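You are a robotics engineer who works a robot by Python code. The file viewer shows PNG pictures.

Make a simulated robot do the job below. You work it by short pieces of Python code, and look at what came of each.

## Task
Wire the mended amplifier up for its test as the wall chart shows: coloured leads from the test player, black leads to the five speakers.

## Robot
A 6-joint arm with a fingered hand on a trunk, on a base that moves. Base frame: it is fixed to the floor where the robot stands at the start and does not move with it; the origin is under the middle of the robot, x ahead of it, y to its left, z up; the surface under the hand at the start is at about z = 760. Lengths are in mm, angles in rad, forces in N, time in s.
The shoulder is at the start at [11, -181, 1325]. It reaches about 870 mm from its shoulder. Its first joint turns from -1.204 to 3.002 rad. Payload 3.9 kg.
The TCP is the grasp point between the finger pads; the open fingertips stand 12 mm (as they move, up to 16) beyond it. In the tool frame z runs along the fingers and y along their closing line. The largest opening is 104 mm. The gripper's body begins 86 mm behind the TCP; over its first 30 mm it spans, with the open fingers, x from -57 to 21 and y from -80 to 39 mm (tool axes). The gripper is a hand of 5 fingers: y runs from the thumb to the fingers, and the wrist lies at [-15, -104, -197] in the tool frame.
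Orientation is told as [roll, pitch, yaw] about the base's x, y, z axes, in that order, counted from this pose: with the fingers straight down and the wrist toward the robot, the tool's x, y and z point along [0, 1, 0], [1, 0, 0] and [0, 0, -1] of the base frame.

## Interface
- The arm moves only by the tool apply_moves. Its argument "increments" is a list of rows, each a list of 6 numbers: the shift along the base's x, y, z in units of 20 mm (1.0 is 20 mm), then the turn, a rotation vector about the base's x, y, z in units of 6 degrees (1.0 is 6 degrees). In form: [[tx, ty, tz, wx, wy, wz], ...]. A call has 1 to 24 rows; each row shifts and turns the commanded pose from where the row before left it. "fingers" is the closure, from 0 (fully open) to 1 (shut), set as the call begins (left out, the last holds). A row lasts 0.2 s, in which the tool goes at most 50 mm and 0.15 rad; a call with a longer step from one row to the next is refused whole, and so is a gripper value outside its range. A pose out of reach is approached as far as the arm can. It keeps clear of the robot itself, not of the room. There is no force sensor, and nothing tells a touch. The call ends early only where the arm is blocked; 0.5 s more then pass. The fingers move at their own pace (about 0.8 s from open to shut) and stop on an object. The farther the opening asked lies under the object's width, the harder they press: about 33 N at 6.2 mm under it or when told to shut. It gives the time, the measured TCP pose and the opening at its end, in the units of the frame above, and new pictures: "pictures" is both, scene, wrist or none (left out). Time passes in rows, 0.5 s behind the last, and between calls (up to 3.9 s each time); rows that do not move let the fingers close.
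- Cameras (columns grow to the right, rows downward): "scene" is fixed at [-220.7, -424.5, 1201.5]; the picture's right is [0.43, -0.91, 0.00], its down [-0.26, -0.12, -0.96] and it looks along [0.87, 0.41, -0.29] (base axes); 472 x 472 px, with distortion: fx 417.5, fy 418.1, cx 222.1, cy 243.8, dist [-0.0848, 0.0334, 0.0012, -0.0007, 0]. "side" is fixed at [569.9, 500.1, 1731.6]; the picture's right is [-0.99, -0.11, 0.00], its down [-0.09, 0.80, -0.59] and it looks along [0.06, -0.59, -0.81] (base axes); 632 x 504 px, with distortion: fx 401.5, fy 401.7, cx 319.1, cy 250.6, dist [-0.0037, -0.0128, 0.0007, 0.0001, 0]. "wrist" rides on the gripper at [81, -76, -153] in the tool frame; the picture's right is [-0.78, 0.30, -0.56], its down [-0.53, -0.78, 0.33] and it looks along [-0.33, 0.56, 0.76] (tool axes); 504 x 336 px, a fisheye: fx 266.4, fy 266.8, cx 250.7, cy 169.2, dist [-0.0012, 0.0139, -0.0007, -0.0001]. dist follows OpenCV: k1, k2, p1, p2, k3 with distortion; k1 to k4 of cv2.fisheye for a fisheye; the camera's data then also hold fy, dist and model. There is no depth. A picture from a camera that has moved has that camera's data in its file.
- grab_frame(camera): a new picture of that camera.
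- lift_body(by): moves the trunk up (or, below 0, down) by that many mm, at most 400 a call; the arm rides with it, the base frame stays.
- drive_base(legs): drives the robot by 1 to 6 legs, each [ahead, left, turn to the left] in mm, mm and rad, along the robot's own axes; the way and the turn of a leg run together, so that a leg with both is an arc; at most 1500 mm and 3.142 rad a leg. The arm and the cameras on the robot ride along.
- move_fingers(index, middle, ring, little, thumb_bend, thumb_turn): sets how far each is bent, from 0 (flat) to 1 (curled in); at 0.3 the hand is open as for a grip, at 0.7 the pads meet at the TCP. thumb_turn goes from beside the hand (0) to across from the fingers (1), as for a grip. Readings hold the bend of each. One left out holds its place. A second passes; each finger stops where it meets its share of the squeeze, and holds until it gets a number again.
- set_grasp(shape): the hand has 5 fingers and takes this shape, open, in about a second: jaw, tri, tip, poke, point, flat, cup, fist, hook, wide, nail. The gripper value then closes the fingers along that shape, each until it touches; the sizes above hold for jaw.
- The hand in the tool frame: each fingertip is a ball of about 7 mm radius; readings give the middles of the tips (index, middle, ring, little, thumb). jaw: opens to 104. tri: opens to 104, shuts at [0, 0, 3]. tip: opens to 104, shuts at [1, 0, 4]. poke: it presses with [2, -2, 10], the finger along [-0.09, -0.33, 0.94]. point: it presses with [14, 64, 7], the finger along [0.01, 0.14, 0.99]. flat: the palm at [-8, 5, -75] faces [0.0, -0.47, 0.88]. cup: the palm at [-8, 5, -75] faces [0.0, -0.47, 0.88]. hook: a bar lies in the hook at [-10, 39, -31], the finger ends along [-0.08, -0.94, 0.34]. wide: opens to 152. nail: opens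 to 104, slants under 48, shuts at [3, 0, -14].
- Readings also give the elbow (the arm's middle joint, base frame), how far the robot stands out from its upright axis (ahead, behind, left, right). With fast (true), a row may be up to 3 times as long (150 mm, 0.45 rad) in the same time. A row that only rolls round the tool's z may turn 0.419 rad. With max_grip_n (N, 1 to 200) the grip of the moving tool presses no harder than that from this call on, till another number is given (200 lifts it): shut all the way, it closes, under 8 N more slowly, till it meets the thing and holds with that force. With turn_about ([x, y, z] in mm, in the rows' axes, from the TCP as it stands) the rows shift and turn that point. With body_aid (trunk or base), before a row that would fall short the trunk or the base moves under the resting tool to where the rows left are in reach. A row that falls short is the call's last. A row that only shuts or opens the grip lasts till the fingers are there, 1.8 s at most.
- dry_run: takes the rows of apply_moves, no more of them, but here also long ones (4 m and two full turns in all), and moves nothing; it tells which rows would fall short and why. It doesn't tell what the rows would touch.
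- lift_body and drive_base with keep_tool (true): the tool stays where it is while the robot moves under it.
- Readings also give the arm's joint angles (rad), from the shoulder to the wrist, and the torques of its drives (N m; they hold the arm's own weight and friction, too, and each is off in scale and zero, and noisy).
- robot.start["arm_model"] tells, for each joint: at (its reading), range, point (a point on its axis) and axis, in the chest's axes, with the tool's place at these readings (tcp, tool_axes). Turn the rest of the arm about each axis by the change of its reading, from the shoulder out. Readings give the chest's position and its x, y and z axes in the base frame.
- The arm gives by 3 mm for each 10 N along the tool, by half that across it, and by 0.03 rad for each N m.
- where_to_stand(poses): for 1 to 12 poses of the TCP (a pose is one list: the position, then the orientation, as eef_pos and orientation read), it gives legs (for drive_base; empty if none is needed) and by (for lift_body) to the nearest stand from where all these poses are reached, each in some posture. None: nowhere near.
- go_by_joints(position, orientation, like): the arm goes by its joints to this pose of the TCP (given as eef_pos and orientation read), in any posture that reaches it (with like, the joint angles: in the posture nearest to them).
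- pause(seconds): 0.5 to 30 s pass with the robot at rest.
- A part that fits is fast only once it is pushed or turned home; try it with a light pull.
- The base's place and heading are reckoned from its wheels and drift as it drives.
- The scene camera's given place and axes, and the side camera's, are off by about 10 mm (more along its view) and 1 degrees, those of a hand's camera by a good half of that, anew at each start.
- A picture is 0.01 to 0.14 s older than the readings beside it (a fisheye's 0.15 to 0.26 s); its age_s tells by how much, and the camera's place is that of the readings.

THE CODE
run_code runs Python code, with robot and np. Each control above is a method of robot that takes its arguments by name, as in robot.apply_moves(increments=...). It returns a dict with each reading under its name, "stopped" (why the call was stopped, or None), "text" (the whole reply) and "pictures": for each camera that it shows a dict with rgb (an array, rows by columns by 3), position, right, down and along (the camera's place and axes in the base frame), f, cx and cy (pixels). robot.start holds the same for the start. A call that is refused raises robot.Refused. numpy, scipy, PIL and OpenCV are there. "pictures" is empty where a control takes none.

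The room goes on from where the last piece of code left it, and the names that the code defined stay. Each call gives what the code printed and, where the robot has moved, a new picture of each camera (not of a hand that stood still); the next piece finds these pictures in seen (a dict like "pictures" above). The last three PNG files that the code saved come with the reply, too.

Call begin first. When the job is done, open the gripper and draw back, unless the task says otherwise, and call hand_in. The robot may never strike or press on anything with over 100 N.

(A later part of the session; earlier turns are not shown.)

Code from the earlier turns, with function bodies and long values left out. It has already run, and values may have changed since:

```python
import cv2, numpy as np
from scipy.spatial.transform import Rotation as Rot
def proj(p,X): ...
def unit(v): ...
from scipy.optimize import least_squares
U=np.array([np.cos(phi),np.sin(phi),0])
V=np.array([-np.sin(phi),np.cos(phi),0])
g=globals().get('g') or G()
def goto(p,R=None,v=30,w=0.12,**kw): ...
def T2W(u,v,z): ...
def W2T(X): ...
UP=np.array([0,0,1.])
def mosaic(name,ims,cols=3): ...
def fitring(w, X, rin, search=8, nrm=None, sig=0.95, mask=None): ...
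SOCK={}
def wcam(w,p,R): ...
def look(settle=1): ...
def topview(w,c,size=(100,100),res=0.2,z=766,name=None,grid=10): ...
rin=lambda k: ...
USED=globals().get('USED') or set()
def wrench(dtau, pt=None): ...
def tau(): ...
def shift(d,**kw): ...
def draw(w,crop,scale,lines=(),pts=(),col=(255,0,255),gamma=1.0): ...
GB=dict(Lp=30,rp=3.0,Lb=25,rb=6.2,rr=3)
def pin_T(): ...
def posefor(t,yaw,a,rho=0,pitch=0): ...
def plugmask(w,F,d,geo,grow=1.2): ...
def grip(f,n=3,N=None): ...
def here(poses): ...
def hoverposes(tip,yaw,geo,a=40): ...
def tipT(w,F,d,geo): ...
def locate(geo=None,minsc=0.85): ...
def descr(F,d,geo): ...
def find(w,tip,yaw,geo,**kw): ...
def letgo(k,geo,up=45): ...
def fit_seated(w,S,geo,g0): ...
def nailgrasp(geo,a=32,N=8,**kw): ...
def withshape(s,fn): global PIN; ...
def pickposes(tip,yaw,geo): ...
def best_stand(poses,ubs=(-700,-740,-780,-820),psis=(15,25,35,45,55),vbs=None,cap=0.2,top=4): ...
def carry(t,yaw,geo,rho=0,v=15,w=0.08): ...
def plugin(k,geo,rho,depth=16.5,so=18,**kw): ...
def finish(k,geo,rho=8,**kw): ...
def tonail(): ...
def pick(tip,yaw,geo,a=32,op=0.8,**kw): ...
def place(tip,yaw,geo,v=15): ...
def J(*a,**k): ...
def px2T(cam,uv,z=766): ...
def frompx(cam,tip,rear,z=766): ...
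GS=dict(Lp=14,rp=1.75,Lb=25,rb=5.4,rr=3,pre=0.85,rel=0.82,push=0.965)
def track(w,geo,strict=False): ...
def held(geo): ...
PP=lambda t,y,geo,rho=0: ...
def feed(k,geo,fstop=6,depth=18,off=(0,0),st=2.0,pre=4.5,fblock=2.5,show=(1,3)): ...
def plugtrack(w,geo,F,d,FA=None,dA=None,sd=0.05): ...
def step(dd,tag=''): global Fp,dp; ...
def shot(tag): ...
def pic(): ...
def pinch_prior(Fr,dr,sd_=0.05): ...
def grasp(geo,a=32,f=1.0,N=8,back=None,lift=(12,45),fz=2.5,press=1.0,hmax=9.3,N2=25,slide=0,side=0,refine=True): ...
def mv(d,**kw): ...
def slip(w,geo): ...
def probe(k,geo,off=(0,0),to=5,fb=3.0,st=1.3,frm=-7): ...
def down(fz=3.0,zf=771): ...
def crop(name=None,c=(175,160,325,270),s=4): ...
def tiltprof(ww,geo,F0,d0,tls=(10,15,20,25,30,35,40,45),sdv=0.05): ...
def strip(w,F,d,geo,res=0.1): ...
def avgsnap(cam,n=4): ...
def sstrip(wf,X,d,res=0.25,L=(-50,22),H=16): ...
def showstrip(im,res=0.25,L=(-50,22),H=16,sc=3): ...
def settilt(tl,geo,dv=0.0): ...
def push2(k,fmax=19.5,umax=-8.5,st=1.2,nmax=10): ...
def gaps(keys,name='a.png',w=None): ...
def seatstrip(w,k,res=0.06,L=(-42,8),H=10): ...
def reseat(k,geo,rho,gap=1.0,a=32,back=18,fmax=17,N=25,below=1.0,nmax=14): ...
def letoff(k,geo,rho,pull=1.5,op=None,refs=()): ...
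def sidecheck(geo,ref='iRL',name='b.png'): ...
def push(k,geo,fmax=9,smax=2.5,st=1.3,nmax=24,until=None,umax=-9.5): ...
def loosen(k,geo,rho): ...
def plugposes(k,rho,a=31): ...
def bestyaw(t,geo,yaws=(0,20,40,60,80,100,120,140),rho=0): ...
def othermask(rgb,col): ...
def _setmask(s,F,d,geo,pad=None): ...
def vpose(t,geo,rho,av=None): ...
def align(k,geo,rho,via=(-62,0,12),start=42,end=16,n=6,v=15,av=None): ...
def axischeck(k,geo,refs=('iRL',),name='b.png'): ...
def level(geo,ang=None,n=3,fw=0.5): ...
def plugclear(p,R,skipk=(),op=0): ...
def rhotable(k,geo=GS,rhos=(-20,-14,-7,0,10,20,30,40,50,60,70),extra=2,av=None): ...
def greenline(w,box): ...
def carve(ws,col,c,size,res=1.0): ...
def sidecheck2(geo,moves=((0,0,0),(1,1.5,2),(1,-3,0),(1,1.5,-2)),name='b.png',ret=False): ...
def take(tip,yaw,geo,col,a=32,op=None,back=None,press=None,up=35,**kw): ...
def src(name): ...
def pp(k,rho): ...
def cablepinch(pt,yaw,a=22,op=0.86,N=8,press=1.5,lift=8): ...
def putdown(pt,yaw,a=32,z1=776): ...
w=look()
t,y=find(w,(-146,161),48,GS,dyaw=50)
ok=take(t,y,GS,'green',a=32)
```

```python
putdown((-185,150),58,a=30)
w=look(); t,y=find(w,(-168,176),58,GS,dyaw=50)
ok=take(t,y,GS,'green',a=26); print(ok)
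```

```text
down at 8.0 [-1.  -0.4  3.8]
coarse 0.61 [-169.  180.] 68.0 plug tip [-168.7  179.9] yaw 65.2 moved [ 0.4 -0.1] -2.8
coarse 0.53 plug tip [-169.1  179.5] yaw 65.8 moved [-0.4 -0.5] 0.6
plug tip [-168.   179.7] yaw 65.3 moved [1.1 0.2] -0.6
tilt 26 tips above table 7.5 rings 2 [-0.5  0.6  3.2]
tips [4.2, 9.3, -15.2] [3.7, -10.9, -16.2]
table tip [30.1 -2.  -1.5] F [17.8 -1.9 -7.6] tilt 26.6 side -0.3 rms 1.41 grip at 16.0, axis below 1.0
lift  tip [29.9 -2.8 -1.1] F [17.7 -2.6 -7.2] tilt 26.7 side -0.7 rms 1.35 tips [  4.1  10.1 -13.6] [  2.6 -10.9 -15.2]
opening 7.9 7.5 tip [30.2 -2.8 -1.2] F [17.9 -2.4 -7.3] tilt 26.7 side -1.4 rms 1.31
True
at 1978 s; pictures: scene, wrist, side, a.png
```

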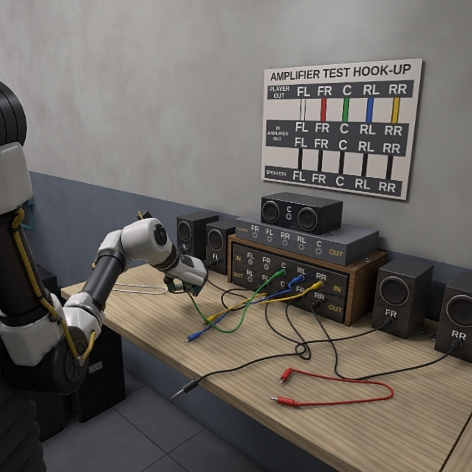

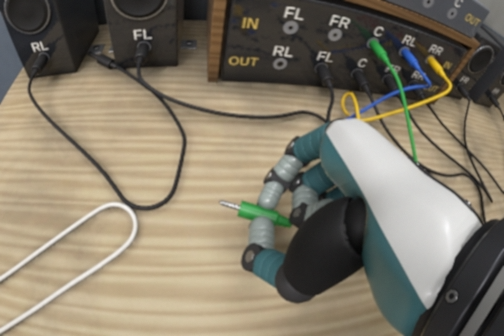

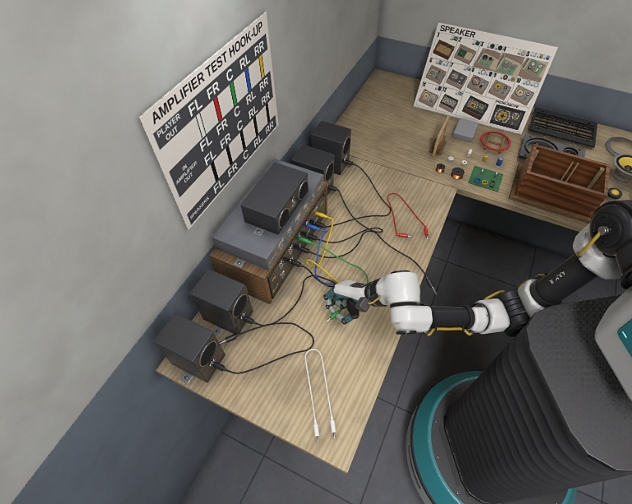

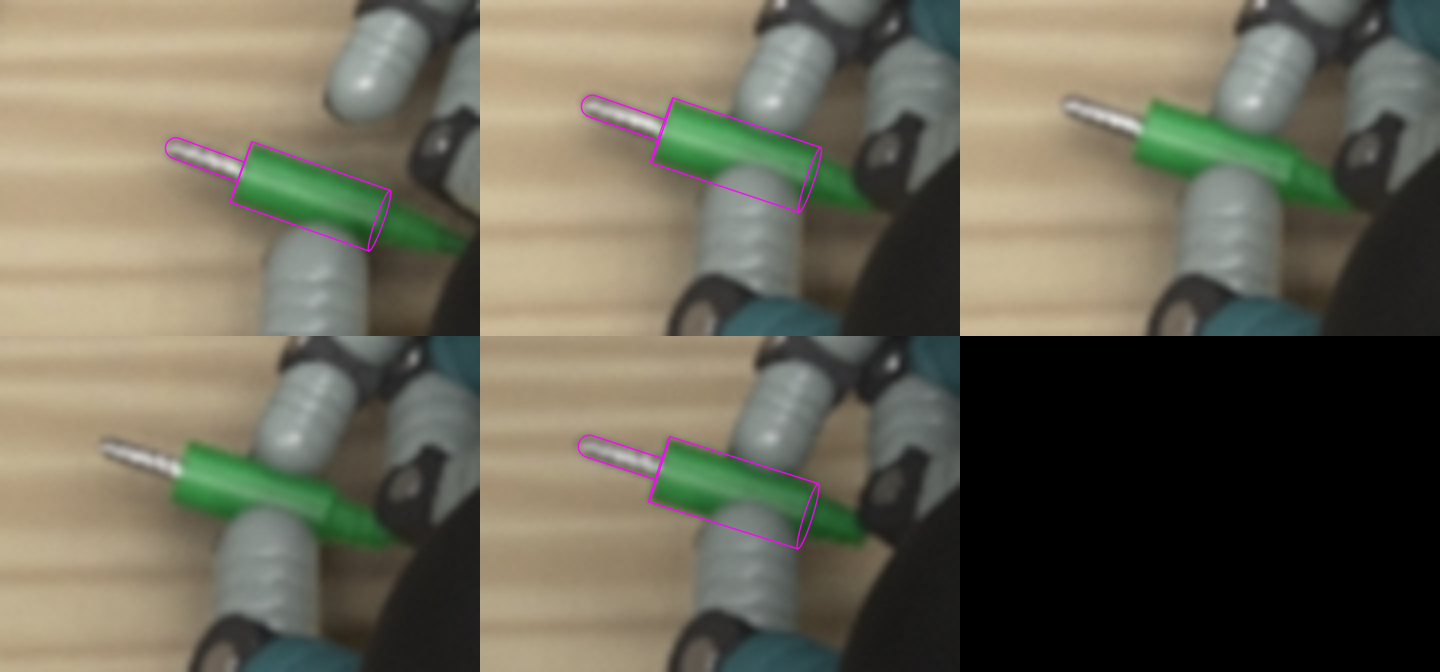

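```python
rhotable('pC',GS,rhos=(-20,-14,-7,0,10,20,30,40))
F0,d0=g.F.copy(),g.d.copy()
carry((-140,90,850),35,GS,rho=0); print(g.r['opening'])
carry((-100,-10,900),10,GS,rho=10); print(g.r['opening']); crop('b.png')
```

```text
pC -20:0.25/spk10/iRL51 -14:0.29/spk22/iRL54 -7:0.32/pla23/iRL58 0:0.29/pla23/iRR60 10:0.26/pla23/iRR57 20:0.26/pla21/iRR54 30:0.29/pla19/iRR50 40:0.38/amp19/iRR43
carry tip [30.3 -2.8 -1.1] F [18.1 -2.5 -7.2] tilt 26.6 side -1.2 rms 3.16
7.5
poor fit 4.06, kept the old pose
carry tip [30.3 -2.8 -1.1] F [18.1 -2.5 -7.2] tilt 26.6 side -1.2 rms 4.06
7.5
at 1982 s; pictures: scene, wrist, side, c.png, b.png
```

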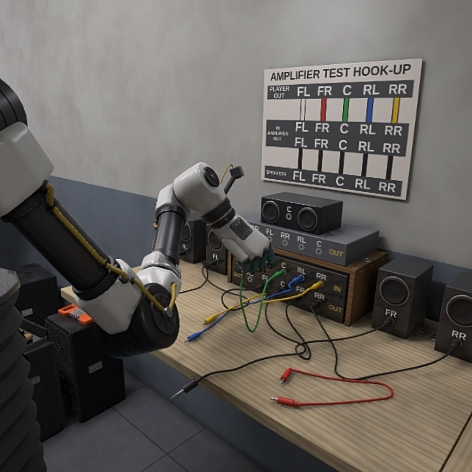

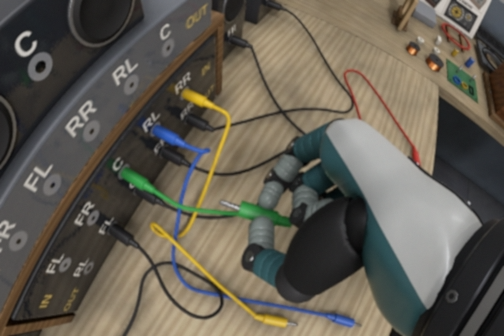

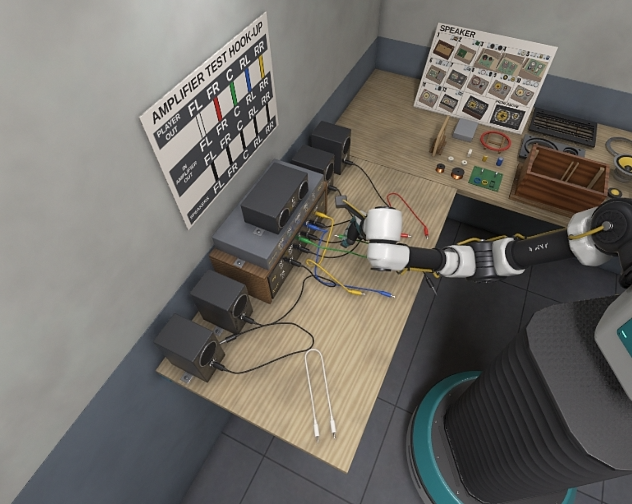

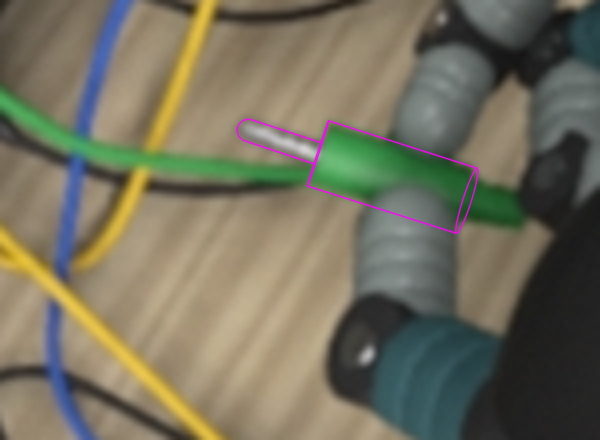

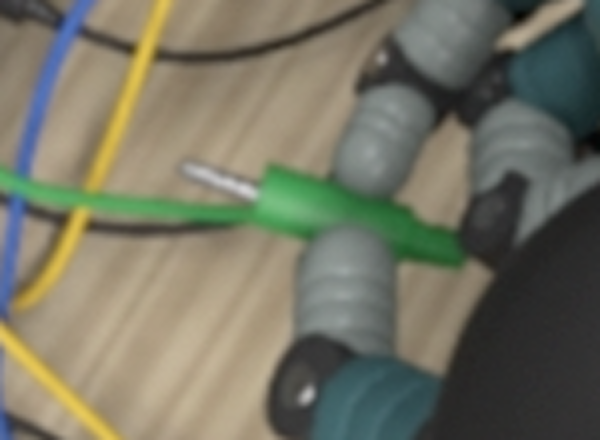

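```python
carry((-65,-92,922),0,GS,rho=12); print(g.r['opening'])
est=align('pC',GS,12,via=None,start=32,end=14,n=4)
```

```text
carry tip [30.6 -1.1 -0.9] F [18.3 -1.6 -7.1] tilt 26.6 side 1.9 rms 1.98
7.8
 rings 3 tip [30.6  0.1 -0.7] F [18.4 -1.1 -6.8] tilt 26.6 side 5.1 rms 1.75 | rel [-38.2  -1.8   0.9] ang [-2.8 -0.3]
  r 3 rel [-33.2   2.4  -0.4] est [-33.2   2.4  -0.4] tip [30.3 -1.3 -0.9] F [18.  -1.9 -7. ] tilt 26.6 side 2.3 rms 2.67
  r 2 rel [-28.8  -0.1  -0.2] est [-28.7   0.4   0.1] tip [30.4 -2.3 -0.9] F [18.2 -2.3 -7.1] tilt 26.6 side 0.0 rms 1.65
  r 2 rel [-24.5  -0.7   0.1] est [-24.4  -0.4  -0.1] tip [30.3 -2.  -0.8] F [18.1 -2.3 -7. ] tilt 26.6 side 1.2 rms 1.91
  r 2 rel [-20.1  -0.9   0. ] est [-19.9  -0.6  -0.2] tip [30.2 -1.5 -0.6] F [17.9 -2.3 -6.7] tilt 26.6 side 3.3 rms 1.47
  r 2 rel [-15.2  -0.4   0.6] est [-15.4  -0.5   0.1] tip [30.2 -1.2 -0.6] F [18.  -2.1 -6.8] tilt 26.6 side 3.6 rms 2.47
ang [1.5 0.5] bias [-0.3 -0.1 -0. ]
at 1992 s; pictures: scene, wrist, side, a.png
```

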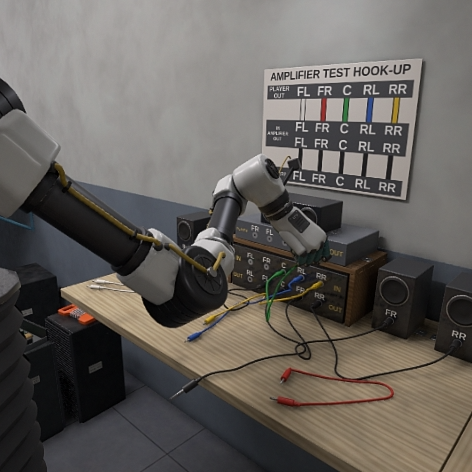

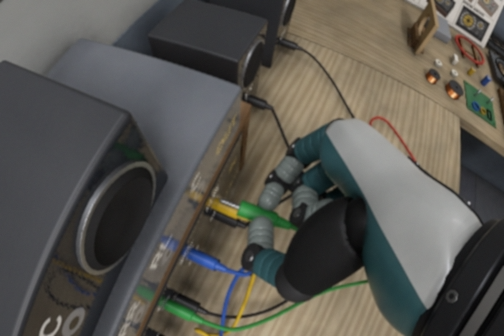

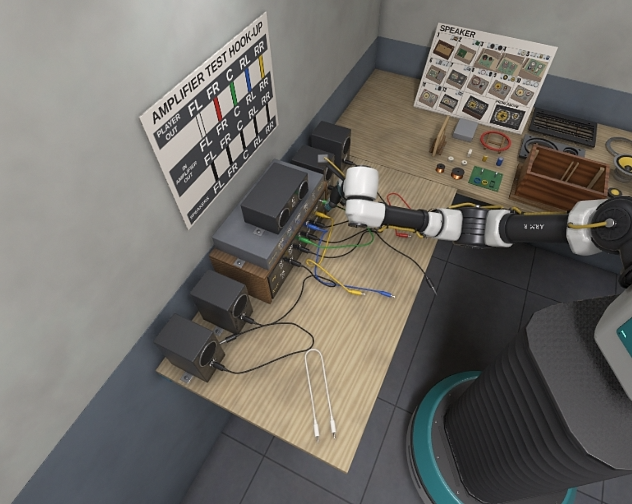

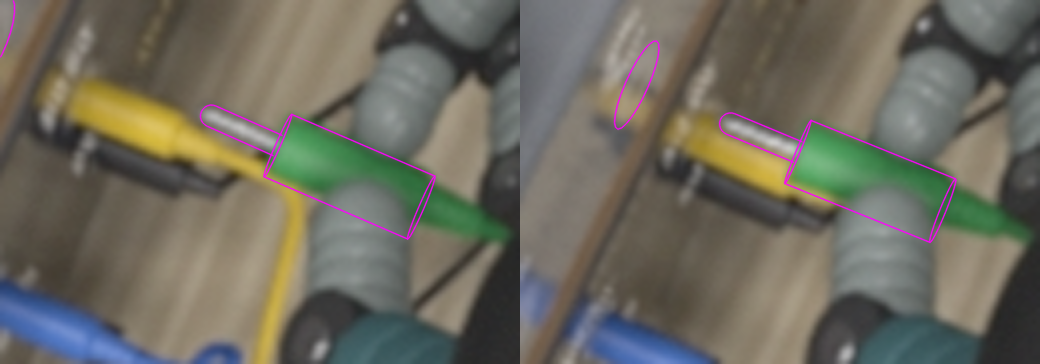

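```python
shift((-30,0,0),n=4)
goto(*vpose(SOCK['pC']+[-50,0,0],GS,32),v=10,w=0.06); g.est=np.zeros(3)
w=locate(GS); track(w,GS); print(descr(g.F,g.d,GS)); 
try: tiltprof(w,GS,g.F,g.d)
except Exception as e: print(e)
sidecheck2(GS)
```

```text
tip [30.2 -1.9 -0.7] F [18.  -2.4 -6.8] tilt 26.5 side 2.2 rms 1.69
10:1.972(-5.0) 15:1.785(-2.8) 20:1.687(-0.7) 25:1.675(1.6) 30:1.736(3.7) 35:1.867(6.1) 40:2.022(8.3) 45:2.162(10.6)
side gain 0.74 rings [5, 6, 6, 5] tip [30.2 -1.9 -0.8] F [18.  -2.4 -6.9] tilt 26.5 side 1.9 rms 1.47 open 6.5
at 1998 s; pictures: scene, wrist, side, b.png
```

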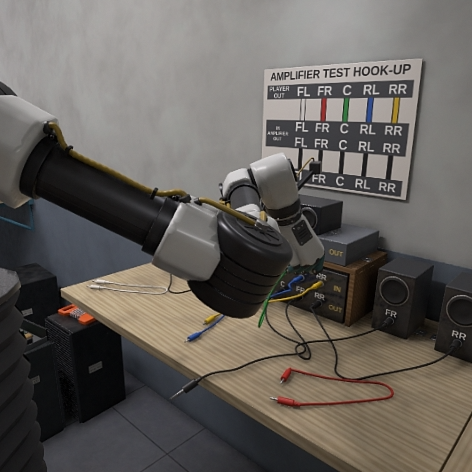

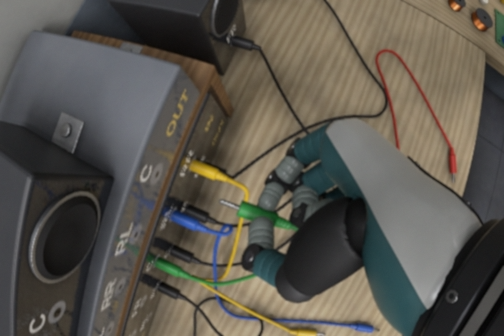

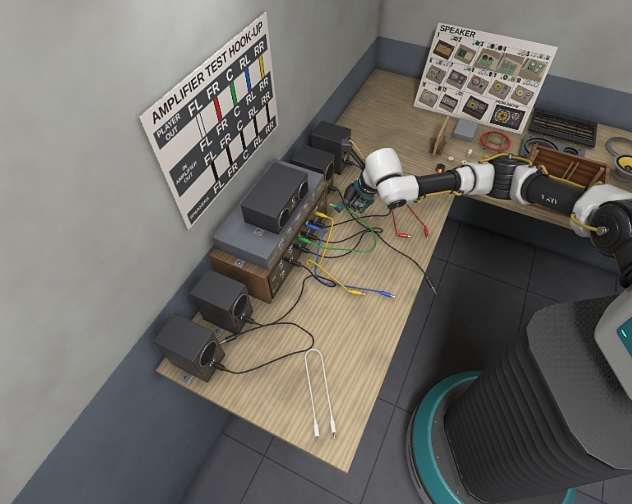

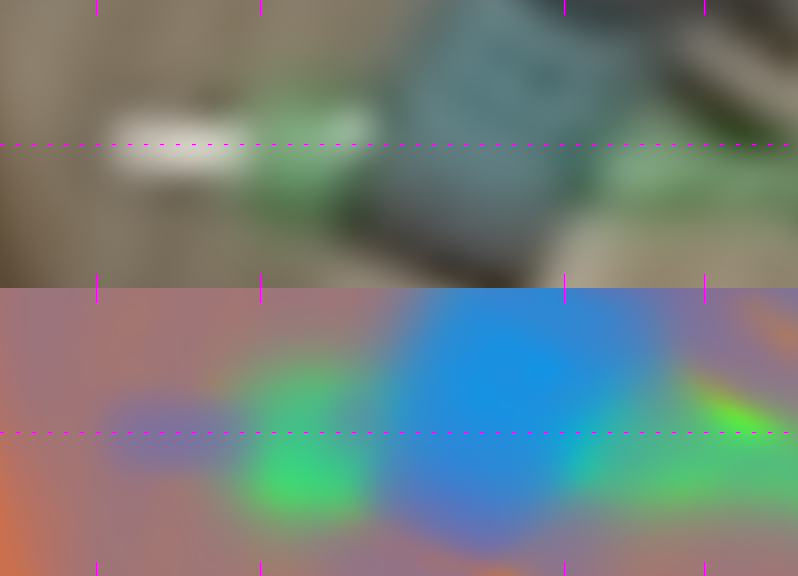

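```python
settilt(22.5,GS,1.6)
est=align('pC',GS,30,via=None,start=32,end=14,n=4); print(g.r['opening'])
res=probe('pC',GS,to=4,fb=3.2)
```

```text
set tip [30.6 -2.2 -1.3] F [17.9 -2.2 -6.5] tilt 22.5 side 0.2 rms 1.51
 rings 1 tip [30.5 -2.3 -1.5] F [17.9 -2.2 -6.7] tilt 22.5 side -0.4 rms 1.15 | rel [-37.3  -0.4  -1.4] ang [0.7 0.1]
  r 1 rel [-32.8  -0.1  -0.2] est [-32.8  -0.1  -0.2] tip [30.5 -2.4 -1.5] F [17.9 -2.2 -6.7] tilt 22.5 side -0.5 rms 1.08
  r 1 rel [-28.4  -1.8   1.5] est [-28.4  -0.9   0.8] tip [30.5 -2.4 -1.5] F [17.9 -2.2 -6.7] tilt 22.5 side -0.6 rms 1.13
  r 1 rel [-24.6   0.2   0.9] est [-24.1   0.1   0.3] tip [30.5 -2.4 -1.5] F [17.8 -2.2 -6.7] tilt 22.6 side -0.8 rms 1.12
  r 0 rel [-20.6   0.2   0.1] est [-19.9   0.1   0.1] tip [30.5 -2.5 -1.5] F [17.9 -2.2 -6.8] tilt 22.6 side -1.0 rms 1.16
  r 0 rel [-16.1  -0.7   0. ] est [-15.7  -0.4   0.3] tip [30.5 -2.4 -1.5] F [17.9 -2.2 -6.8] tilt 22.6 side -1.0 rms 1.12
ang [0.4 0.4] bias [-1.  -0.5 -0.5]
6.5
-5.7:0.2|0.0,-0 -4.4:-0.8|0.0,0 -3.1:0.6|0.0,-0 -1.8:0.3|0.0,-0 -0.5:1.3|0.0,-0 0.8:3.5|0.8,-2 blocked
at 2009 s; pictures: scene, wrist, side, a.png, b.png
```

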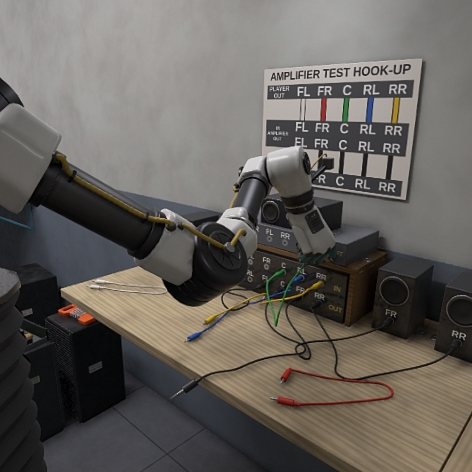

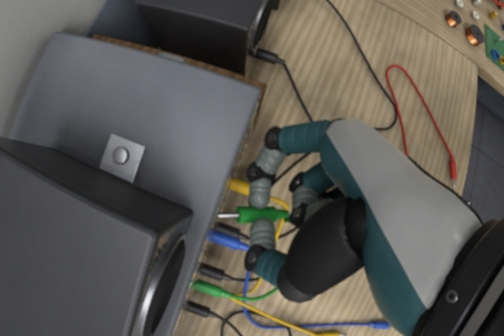

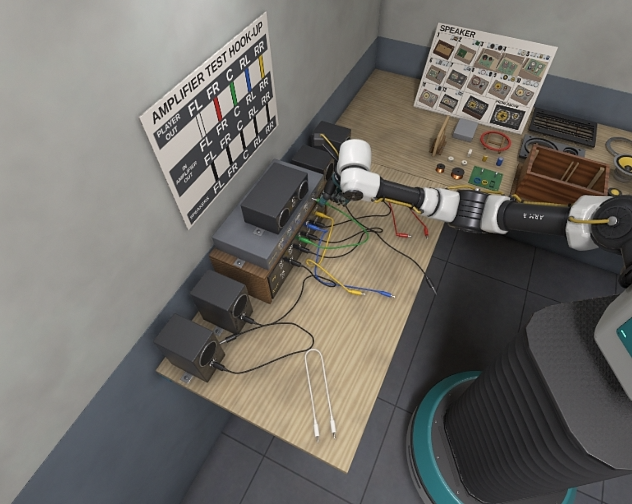

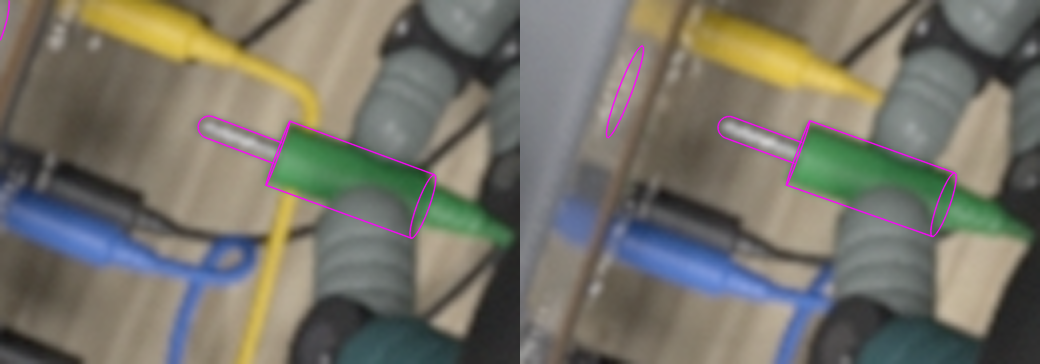

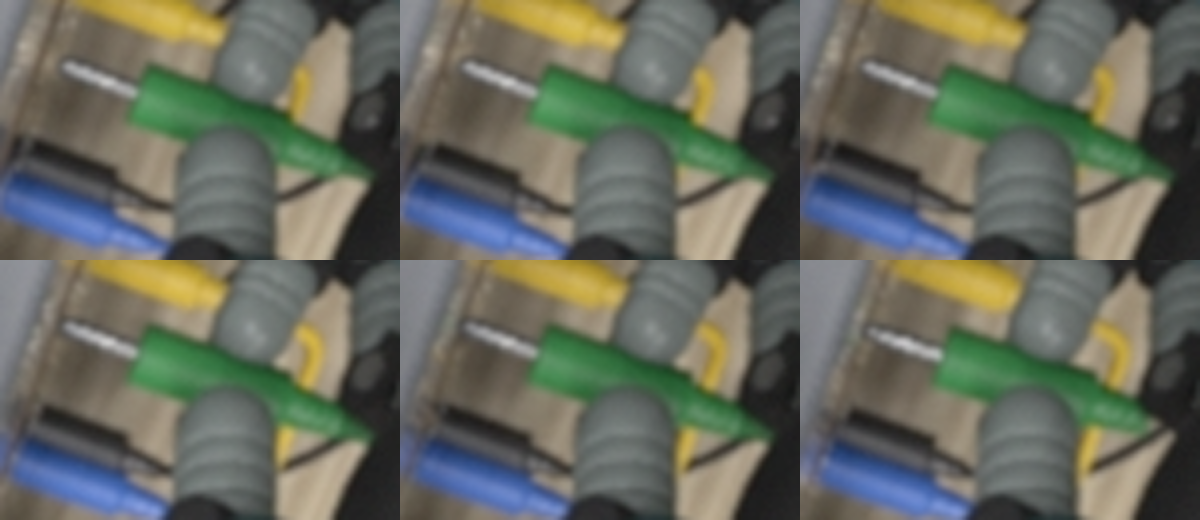

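```python
w=look(0); print(g.r['opening'],g.r['fingertips'],wrench(tau()-g.t0).round(1),pin_T()-SOCK['pC'])
crop('a.png',c=(190,130,330,290),s=6)
```

```text
7.0 [[3.6, 10.5, -13.7], [-9.3, -3.4, -58.3], [-25.6, -3.2, -64.5], [-37.0, -4.6, -70.1], [2.1, -9.6, -16.4]] [-3.5 -0.4 -0.7] [-29.82  -1.98   0.15]
at 2010 s; pictures: a.png
```

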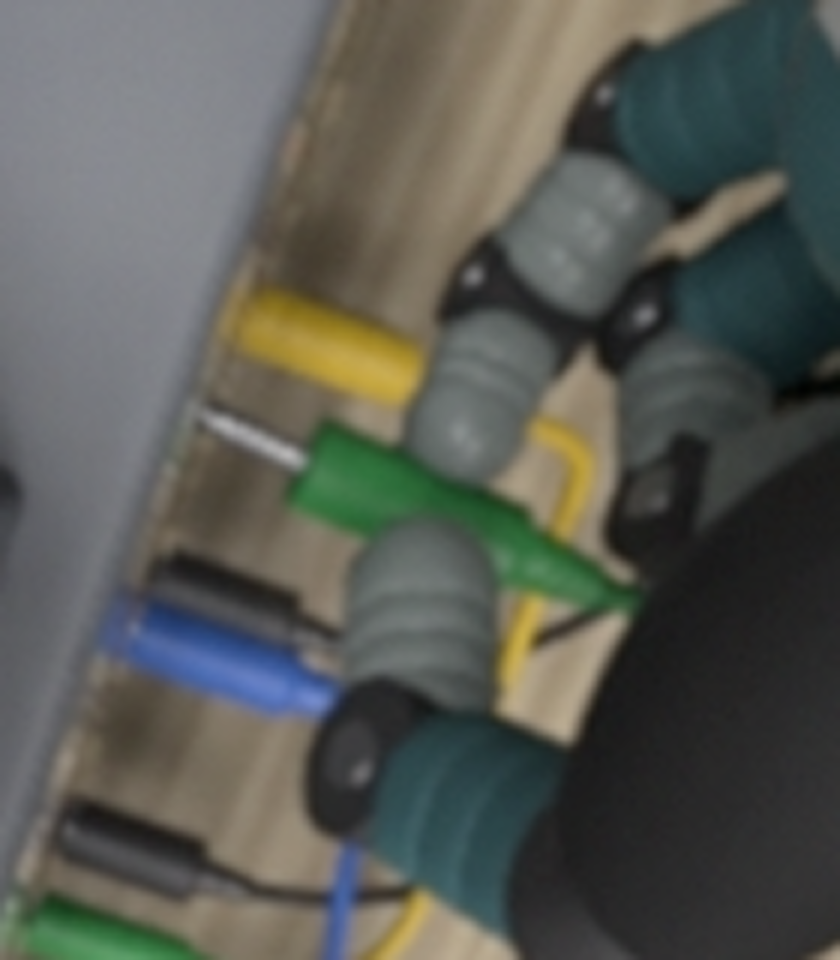

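```python
wn=w
mv((-5,0,0),n=2); ims=[crop(c=(205,185,305,250))]; mv((-15,0,0),n=3); ims.append(crop(c=(205,185,305,250))); mv((-32,0,0),n=4)
for i in range(3):
    w=locate(GS); track(w,GS); ims.append(crop(c=(205,185,305,250))); print(w['nr'],(tipT(w,g.F,g.d,GS)-SOCK['pC']).round(1),'est',g.est.round(1),'bias',g.bias.round(1),descr(g.F,g.d,GS),g.r['opening'],g.r['fingertips'][1])
mosaic('a.png',ims,3)
tiltprof(w,GS,g.F,g.d); sidecheck2(GS); print({k:SOCK[k].round(2) for k in SOCK if k[0]=='p'})
```

```text
2 [-50.7  -3.3  -3.2] est [-51.2   0.    0. ] bias [-0.4  0.2 -0.5] tip [30.1  2.5 -1.6] F [17.6  0.4 -6.8] tilt 22.4 side 9.0 rms 1.65 6.1 [-9.0, -2.0, -59.2]
2 [-50.6  -3.6  -3.4] est [-51.2   0.    0. ] bias [-0.   0.5 -0.6] tip [30.1  2.7 -1.5] F [17.6  0.4 -6.7] tilt 22.4 side 9.5 rms 1.57 6.0 [-9.0, -2.0, -59.2]
2 [-50.5  -3.5  -3.4] est [-51.2   0.    0. ] bias [ 0.2  0.7 -0.7] tip [30.1  2.7 -1.6] F [17.7  0.4 -6.7] tilt 22.4 side 9.4 rms 1.72 6.0 [-9.0, -2.0, -59.2]
10:1.824(3.7) 15:1.711(6.0) 20:1.703(8.4) 25:1.766(10.5) 30:1.896(12.7) 35:2.050(14.8) 40:2.209(16.7) 45:2.333(18.4)
side gain 0.68 rings [3, 2, 2, 2] tip [29.6  2.8 -1.8] F [17.2  0.5 -7. ] tilt 22.4 side 9.9 rms 1.43 open 6.2
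{'pFR': array([  0.,  92., 914.]), 'pFL': array([  0.,  46., 914.]), 'pRR': array([  0.,   0., 914.]), 'pRL': array([  0., -46., 914.]), 'pC': array([  0., -92., 914.])}
at 2017 s; pictures: scene, wrist, side, a.png, b.png
```

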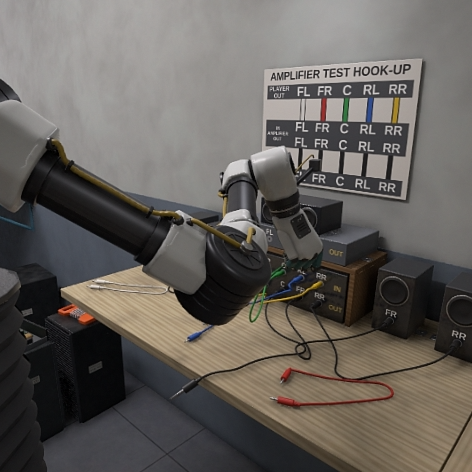

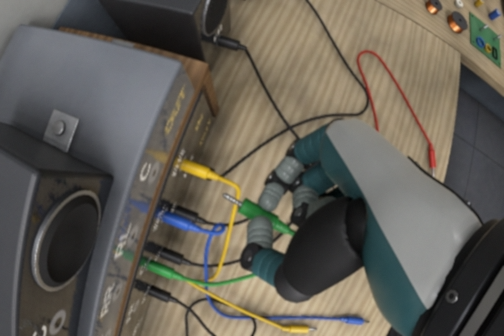

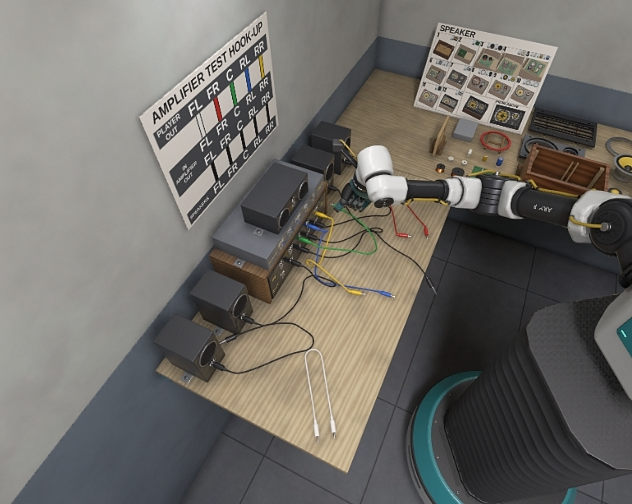

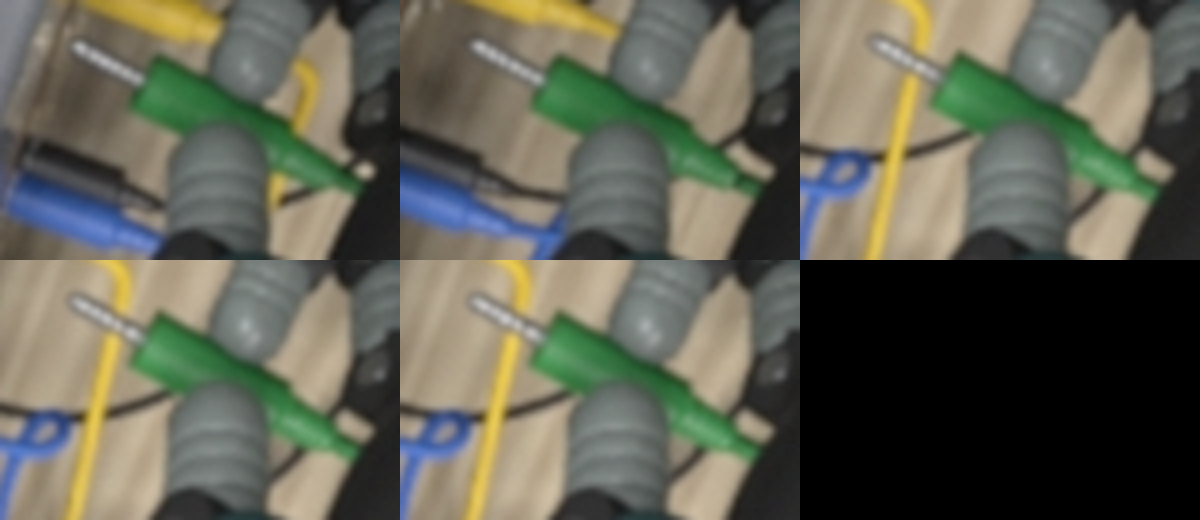

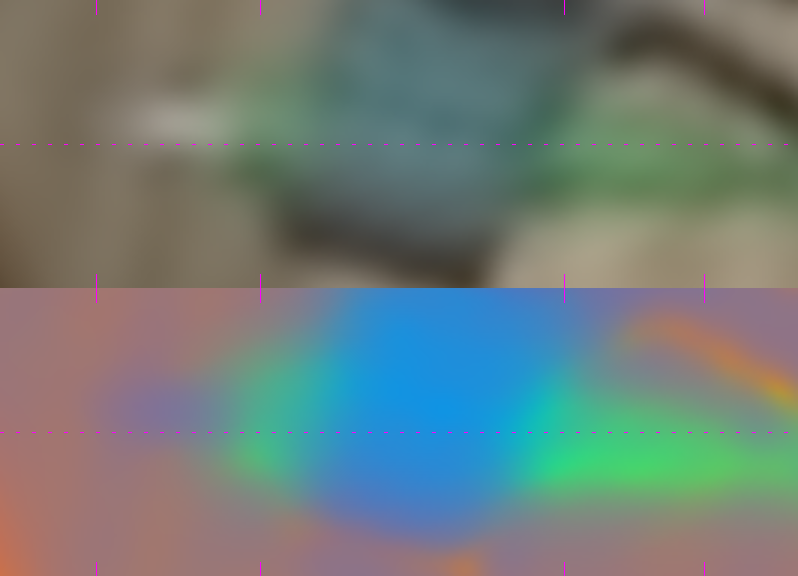

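```python
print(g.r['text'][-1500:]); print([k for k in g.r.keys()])
print(src('pnp')); print(src('slip'))
```

```text
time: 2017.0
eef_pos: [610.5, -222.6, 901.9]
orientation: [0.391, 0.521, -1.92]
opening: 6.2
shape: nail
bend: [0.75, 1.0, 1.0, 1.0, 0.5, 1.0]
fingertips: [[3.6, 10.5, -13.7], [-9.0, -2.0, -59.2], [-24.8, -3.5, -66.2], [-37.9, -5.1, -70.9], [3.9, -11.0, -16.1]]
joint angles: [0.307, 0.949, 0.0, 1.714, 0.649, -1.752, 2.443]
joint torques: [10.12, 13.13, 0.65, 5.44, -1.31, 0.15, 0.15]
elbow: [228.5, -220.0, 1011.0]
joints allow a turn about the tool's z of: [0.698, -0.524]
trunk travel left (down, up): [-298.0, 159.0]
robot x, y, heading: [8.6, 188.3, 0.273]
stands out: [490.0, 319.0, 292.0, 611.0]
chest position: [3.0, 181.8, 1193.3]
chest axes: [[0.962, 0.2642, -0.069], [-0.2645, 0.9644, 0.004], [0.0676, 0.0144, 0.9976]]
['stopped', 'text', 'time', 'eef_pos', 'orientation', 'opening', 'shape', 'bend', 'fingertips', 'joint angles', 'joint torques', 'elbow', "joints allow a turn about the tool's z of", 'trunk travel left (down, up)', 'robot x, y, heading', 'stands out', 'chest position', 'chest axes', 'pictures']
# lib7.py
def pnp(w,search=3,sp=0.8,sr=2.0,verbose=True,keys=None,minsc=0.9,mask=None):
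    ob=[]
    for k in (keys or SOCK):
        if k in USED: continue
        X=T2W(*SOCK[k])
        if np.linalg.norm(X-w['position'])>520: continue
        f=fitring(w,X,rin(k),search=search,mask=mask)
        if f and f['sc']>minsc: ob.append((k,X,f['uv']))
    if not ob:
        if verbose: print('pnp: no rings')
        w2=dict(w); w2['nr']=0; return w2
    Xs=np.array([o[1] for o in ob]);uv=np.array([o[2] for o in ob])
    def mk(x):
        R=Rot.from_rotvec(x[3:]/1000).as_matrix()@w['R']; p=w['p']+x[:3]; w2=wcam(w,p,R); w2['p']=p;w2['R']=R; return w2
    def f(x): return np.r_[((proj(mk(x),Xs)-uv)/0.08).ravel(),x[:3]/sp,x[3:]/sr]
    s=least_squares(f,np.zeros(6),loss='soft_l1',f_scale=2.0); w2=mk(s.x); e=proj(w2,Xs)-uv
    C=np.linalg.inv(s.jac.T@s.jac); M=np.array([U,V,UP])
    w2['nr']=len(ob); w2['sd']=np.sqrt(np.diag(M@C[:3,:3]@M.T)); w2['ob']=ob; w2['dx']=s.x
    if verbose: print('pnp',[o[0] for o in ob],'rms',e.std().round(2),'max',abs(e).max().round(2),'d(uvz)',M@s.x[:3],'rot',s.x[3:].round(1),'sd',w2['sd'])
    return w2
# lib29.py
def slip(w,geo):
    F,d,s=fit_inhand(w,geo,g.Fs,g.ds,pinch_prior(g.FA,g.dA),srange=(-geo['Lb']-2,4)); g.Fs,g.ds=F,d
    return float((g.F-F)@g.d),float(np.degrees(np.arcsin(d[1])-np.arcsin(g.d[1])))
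at 2017 s; pictures: none, as the robot has not moved
```

```python
def seatlat(w,keys):
    out={}
    for k in keys:
        geo=GS if k[0] in 'ip' else GB; gp=fit_seated(w,SOCK[k],geo,0); out[k]=(np.round(gp,1).tolist(),round(g.seatcost,2))
    return out
print(src('PF')[:300] if src('PF')[0]!='?' else '')
for i,w in enumerate(g.fw):
    print(i,(tipT(w,np.array([17.9,-2.2,-6.8]),unit(np.array([12.6,-0.2,5.3])),GS)-SOCK['pC']).round(1))
ims=[]
for w in (g.fw[2],g.fw[4],g.fw[5],wn):
    pts=[T2W(*(SOCK[k]+[-s,0,0])) for k in ('iRR','iRL','iC','pC') for s in (0,12,25)]+[T2W(*(SOCK['pC']+[0,s,0])) for s in (-6,6)]
    c=(180,160,280,300); im=draw(w,c,5,gamma=0.8).copy()
    for q in proj(w,np.array(pts)): cv2.circle(im,(int(round((q[0]-c[0]+0.5)*5-0.5)),int(round((q[1]-c[1]+0.5)*5-0.5))),2,(255,0,255),-1)
    ims.append(im)
mosaic('a.png',ims,4)
```

```text
0 [-3.5  0.7  0.2]
1 [-2.8  0.6 -0.7]
2 [-2.  -0.2 -0. ]
3 [-0.4  0.1 -0.6]
4 [-0.4  1.6 -1. ]
5 [0.9 0.1 0. ]
at 2017 s; pictures: a.png
```

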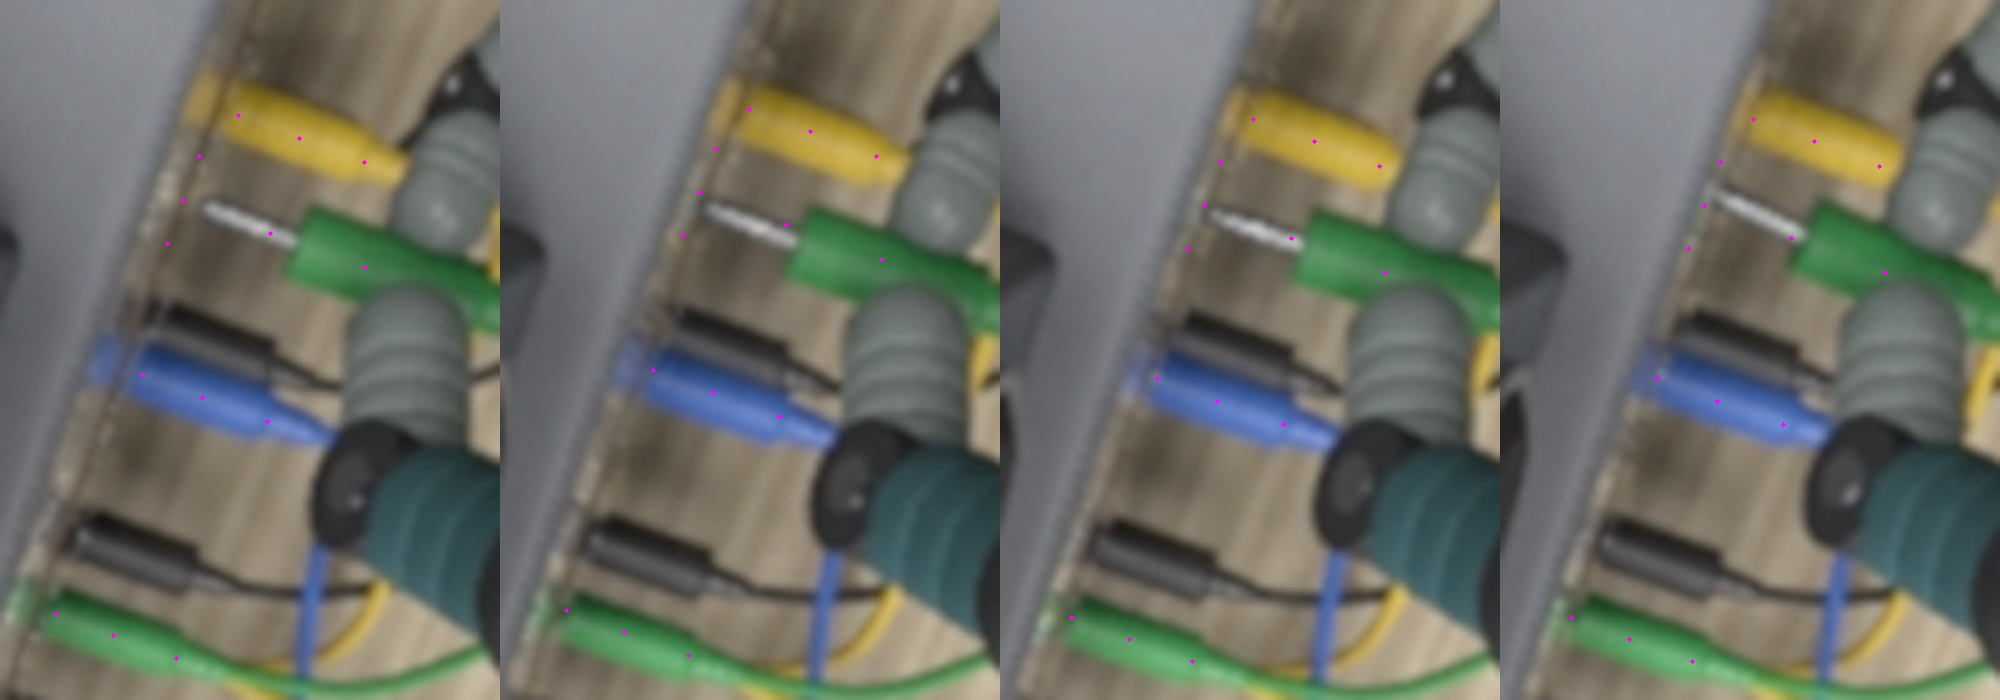

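```python
print(src('sstrip')); print(src('avgsnap')); print(src('rect'))
code='''
COLK={'iRL':'blue','pRL':'blue','iRR':'yellow','pRR':'yellow','iC':'green','pC':'green','iFR':'red','pFR':'red'}
def colscore(im,col):
    I=im.astype(float); s=I.sum(-1)+15; r,gg,b=[(I[...,i]+5)/s for i in range(3)]
    x={'yellow':(0.24-b)/0.10,'blue':(b-0.33)/0.14,'green':(gg-r-0.0)/0.2,'red':(r-gg-0.10)/0.28}[col]
    return np.clip((x-0.15)/0.7,0,1)
def plugline(w,k,s0=5,s1=21,H=11,res=0.25,wlim=(8.5,13.5)):
    X=T2W(*(SOCK[k]+[-(s0+s1)/2,0,0])); ray=unit(X-w['position']); e=unit(np.cross(ray,U))
    ss=np.arange(-(s1-s0)/2,(s1-s0)/2+.01,1.0); ts=np.arange(-H,H+.01,res)
    Pn=X+ss[:,None,None]*U+ts[None,:,None]*e; q=proj(w,Pn.reshape(-1,3)).reshape(len(ss),len(ts),2).astype(np.float32)
    h,wd=w['rgb'].shape[:2]
    if q[...,0].min()<2 or q[...,1].min()<2 or q[...,0].max()>wd-3 or q[...,1].max()>h-3: return None
    sc=colscore(cv2.remap(w['rgb'],q[...,0],q[...,1],cv2.INTER_CUBIC),COLK[k]); m=sc.sum(1)*res; c=(sc*ts).sum(1)*res/(m+1e-6)
    ok=(m>wlim[0])&(m<wlim[1])&(sc[:,:4].max(1)<0.3)&(sc[:,-4:].max(1)<0.3)
    if ok.sum()<7: return None
    ok&=np.abs(m-np.percentile(m[ok],70))<0.8
    if ok.sum()<6: return None
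    return float(np.median(c[ok])),X,e,float(np.median(m[ok]))
'''
open('lib35.py','w').write(code); exec(code)
for name,ws in [('probe',g.fw),('standoff pnp',[x[0] for x in g.sc])]:
    for w in ws:
        o=[plugline(w,k) for k in ('iRR','iRL','iC')]; print(name,[None if x is None else (round(x[0],2),round(x[3],1),round(x[2]@V,1)) for x in o])
for x in g.sc:
    o=[plugline(x[1],k,H=14,wlim=(4,16)) for k in ('iRR','iRL','iC')]; print('side',[None if x is None else (round(x[0],2),round(x[3],1),round(x[2]@UP,2)) for x in o])
```

```text
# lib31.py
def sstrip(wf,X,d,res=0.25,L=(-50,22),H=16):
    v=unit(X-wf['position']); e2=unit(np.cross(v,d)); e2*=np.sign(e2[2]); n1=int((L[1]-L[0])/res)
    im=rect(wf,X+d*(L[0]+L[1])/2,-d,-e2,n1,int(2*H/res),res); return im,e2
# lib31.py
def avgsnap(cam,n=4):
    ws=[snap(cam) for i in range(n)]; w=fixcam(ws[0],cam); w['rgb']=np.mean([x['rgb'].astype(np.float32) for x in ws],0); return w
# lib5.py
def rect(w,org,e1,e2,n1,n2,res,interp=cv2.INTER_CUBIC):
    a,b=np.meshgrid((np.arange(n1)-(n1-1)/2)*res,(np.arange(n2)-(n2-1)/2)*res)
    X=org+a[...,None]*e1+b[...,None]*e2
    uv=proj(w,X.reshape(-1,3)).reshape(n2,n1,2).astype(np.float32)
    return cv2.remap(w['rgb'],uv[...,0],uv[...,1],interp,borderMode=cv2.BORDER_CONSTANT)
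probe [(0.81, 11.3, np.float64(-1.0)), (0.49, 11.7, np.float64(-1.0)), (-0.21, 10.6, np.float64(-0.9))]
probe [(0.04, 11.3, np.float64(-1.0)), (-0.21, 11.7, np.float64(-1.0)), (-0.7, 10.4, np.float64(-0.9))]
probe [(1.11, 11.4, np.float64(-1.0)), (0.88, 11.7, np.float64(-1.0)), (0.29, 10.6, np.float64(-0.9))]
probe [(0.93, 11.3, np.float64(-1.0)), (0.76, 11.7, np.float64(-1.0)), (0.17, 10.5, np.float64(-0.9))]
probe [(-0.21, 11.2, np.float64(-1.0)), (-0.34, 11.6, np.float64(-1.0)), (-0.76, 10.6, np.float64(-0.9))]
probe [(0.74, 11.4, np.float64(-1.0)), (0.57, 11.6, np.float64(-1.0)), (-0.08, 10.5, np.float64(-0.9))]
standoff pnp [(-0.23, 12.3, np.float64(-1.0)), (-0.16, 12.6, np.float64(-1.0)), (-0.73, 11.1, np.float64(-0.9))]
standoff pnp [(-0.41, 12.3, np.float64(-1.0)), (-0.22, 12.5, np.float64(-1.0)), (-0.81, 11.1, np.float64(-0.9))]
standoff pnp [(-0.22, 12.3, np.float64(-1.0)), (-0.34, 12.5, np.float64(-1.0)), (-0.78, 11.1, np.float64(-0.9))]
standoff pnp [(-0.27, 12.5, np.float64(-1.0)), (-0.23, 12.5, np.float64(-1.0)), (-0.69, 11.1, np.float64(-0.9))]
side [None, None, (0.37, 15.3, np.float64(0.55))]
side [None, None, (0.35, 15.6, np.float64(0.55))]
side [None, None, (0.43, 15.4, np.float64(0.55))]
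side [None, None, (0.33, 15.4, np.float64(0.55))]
at 2017 s; pictures: none, as the robot has not moved
```

```python
code='''
LOFF={'iRR':np.array([0,0.28,0]),'iRL':np.array([0,0.24,0]),'iC':np.array([0,0.8,0])}
def pnp(w,search=3,sp=0.8,sr=2.0,verbose=True,keys=None,minsc=0.9,mask=None,lines=True):
    ob=[]
    for k in (keys or SOCK):
        if k in USED: continue
        X=T2W(*SOCK[k])
        if np.linalg.norm(X-w['position'])>520: continue
        f=fitring(w,X,rin(k),search=search,mask=mask)
        if f and f['sc']>minsc: ob.append((k,X,f['uv']))
    ln=[]
    if lines and search<=4:
        for k in LOFF:
            X=T2W(*SOCK[k]); ray=X-w['position']
            if np.linalg.norm(ray)>330 or abs(unit(ray)@U)>0.6: continue
            o=plugline(w,k)
            if o and abs(o[0])<3.5:
                c,X,e,m=o; q=proj(w,np.array([X+c*e,X+c*e+U,X+(c+1)*e])); a=unit(q[1]-q[0]); n=np.array([-a[1],a[0]])
                ln.append((k,X+LOFF[k][1]*V+LOFF[k][2]*UP,q[0],n/abs(n@(q[2]-q[0]))))
    if not ob and not ln:
        if verbose: print('pnp: no rings')
        w2=dict(w); w2['nr']=0; w2['nl']=0; return w2
    Xs=np.array([o[1] for o in ob]).reshape(-1,3);uv=np.array([o[2] for o in ob]).reshape(-1,2)
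    def mk(x):
        R=Rot.from_rotvec(x[3:]/1000).as_matrix()@w['R']; p=w['p']+x[:3]; w2=wcam(w,p,R); w2['p']=p;w2['R']=R; return w2
    def f(x):
        m=mk(x); r=[((proj(m,Xs)-uv)/0.08).ravel()] if ob else []
        if ln: r.append(np.array([(q-l[2])@l[3] for q,l in zip(proj(m,np.array([l[1] for l in ln])),ln)])/0.2)
        return np.concatenate(r+[x[:3]/sp,x[3:]/sr])
    s=least_squares(f,np.zeros(6),loss='soft_l1',f_scale=2.0); w2=mk(s.x); e=proj(w2,Xs)-uv if ob else np.zeros(1)
    C=np.linalg.inv(s.jac.T@s.jac); M=np.array([U,V,UP])
    w2['nr']=len(ob); w2['nl']=len(ln); w2['sd']=np.sqrt(np.diag(M@C[:3,:3]@M.T)); w2['ob']=ob; w2['dx']=s.x; w2['lres']={l[0]:round(float(r)*0.2,2) for l,r in zip(ln,s.fun[2*len(ob):])}
    if verbose: print('pnp',[o[0] for o in ob],w2['lres'],'rms',e.std().round(2),'max',abs(e).max().round(2),'d(uvz)',M@s.x[:3],'rot',s.x[3:].round(1),'sd',w2['sd'])
    return w2
def locate(geo=None,minsc=0.85):
    w=look(); m=plugmask(w,g.F,g.d,geo) if geo else None
    w0=dict(w); b=g.bias[0]*U+g.bias[1]*V+g.bias[2]*UP; w0=wcam(w0,w['p']+b,w['R']); w0['p']=w['p']+b
    w2=pnp(w0,verbose=False,mask=m,minsc=minsc,sp=1.0)
    if w2['nr'] or w2['nl']:
        nb=W2T(w2['p'])-W2T(w['p']); g.bias=0.5*g.bias+0.5*nb
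    g.wm=w2; return w2
def cablepinch(pt,yaw,a=22,op=0.86,N=8,press=1.5,lift=8):
    grip(op,3,N); goto(*posefor((pt[0],pt[1],790),yaw,a),v=15); goto(*posefor((pt[0],pt[1],776),yaw,a),v=6)
    i0=crop(); down(); i1=crop(); shift((0,0,-press)); grip(1.0,6,N); i2=crop(); shift((0,0,lift),n=3); look(1); i3=crop()
    print('opening',g.r['opening'],pin_T().round(1)); mosaic('a.png',[i0,i1,i2,i3],2)
'''
open('lib36.py','w').write(code); exec(code)
for w in g.fw:
    w2=pnp(w,verbose=False); print(w2['nr'],w2['nl'],(tipT(w2,np.array([17.9,-2.2,-6.8]),unit(np.array([12.6,-0.2,5.3])),GS)-SOCK['pC']).round(1),w2['lres'])
for t in [(-255,195),(-235,175),(-215,160),(-260,130)]:
    print(t,[(y,here([posefor((t[0],t[1],830),y,31),posefor((t[0],t[1],768),y,31)])) for y in (90,110,135)])
```

```text
0 3 [-3.5  1.6 -0.4] {'iRR': -0.17, 'iRL': 0.04, 'iC': 0.07}
0 3 [-2.8  0.8 -1. ] {'iRR': -0.12, 'iRL': 0.09, 'iC': 0.01}
0 3 [-2.   1.1 -0.3] {'iRR': -0.14, 'iRL': 0.05, 'iC': 0.02}
0 3 [-0.4  1.1 -0.8] {'iRR': -0.11, 'iRL': 0.03, 'iC': 0.02}
0 3 [-0.4  1.6 -1.1] {'iRR': -0.06, 'iRL': 0.08, 'iC': -0.02}
0 3 [ 0.8  1.  -0.3] {'iRR': -0.11, 'iRL': 0.01, 'iC': 0.05}
(-255, 195) [(90, [0.03, 0.0]), (110, [0.28, 0.22]), (135, [0.5, 0.42])]
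(-235, 175) [(90, [0.16, 0.11]), (110, [0.4, 0.32]), (135, [0.59, 0.5])]
(-215, 160) [(90, [0.27, 0.2]), (110, [0.49, 0.4]), (135, [0.66, 0.57])]
(-260, 130) [(90, [0.28, 0.19]), (110, [0.33, 0.43]), (135, [0.48, 0.61])]
at 2017 s; pictures: none, as the robot has not moved
```

```python
def way(pts,v=15,w=0.08):
    for t,yaw,a,rho in pts:
        J(*posefor(t,yaw,a,rho),v=v,w=w); print(np.round(t),g.r['opening'],end=' | ')
way([((-130,-10,880),20,22,10),((-170,90,830),60,22,0),((-225,160,795),115,22,0)])
putdown((-240,178),130,a=22)
w=look(); t,y=find(w,(-260,201),130,GS,dyaw=50,rng_=22); topview(w,(-230,160),(200,200),0.25,name='a.png',grid=20)
```

```text
[-130  -10  880] 6.1 | [-170   90  830] 6.1 | [-225  160  795] 6.1 | down at 7.2 [-1.8 -0.4  5.1]
coarse 0.58 [-251.5  209.1] 108.0 plug tip [-251.2  207.9] yaw 107.4 moved [ 0.3 -1.3] -0.6
at 2035 s; pictures: scene, wrist, side, a.png
```

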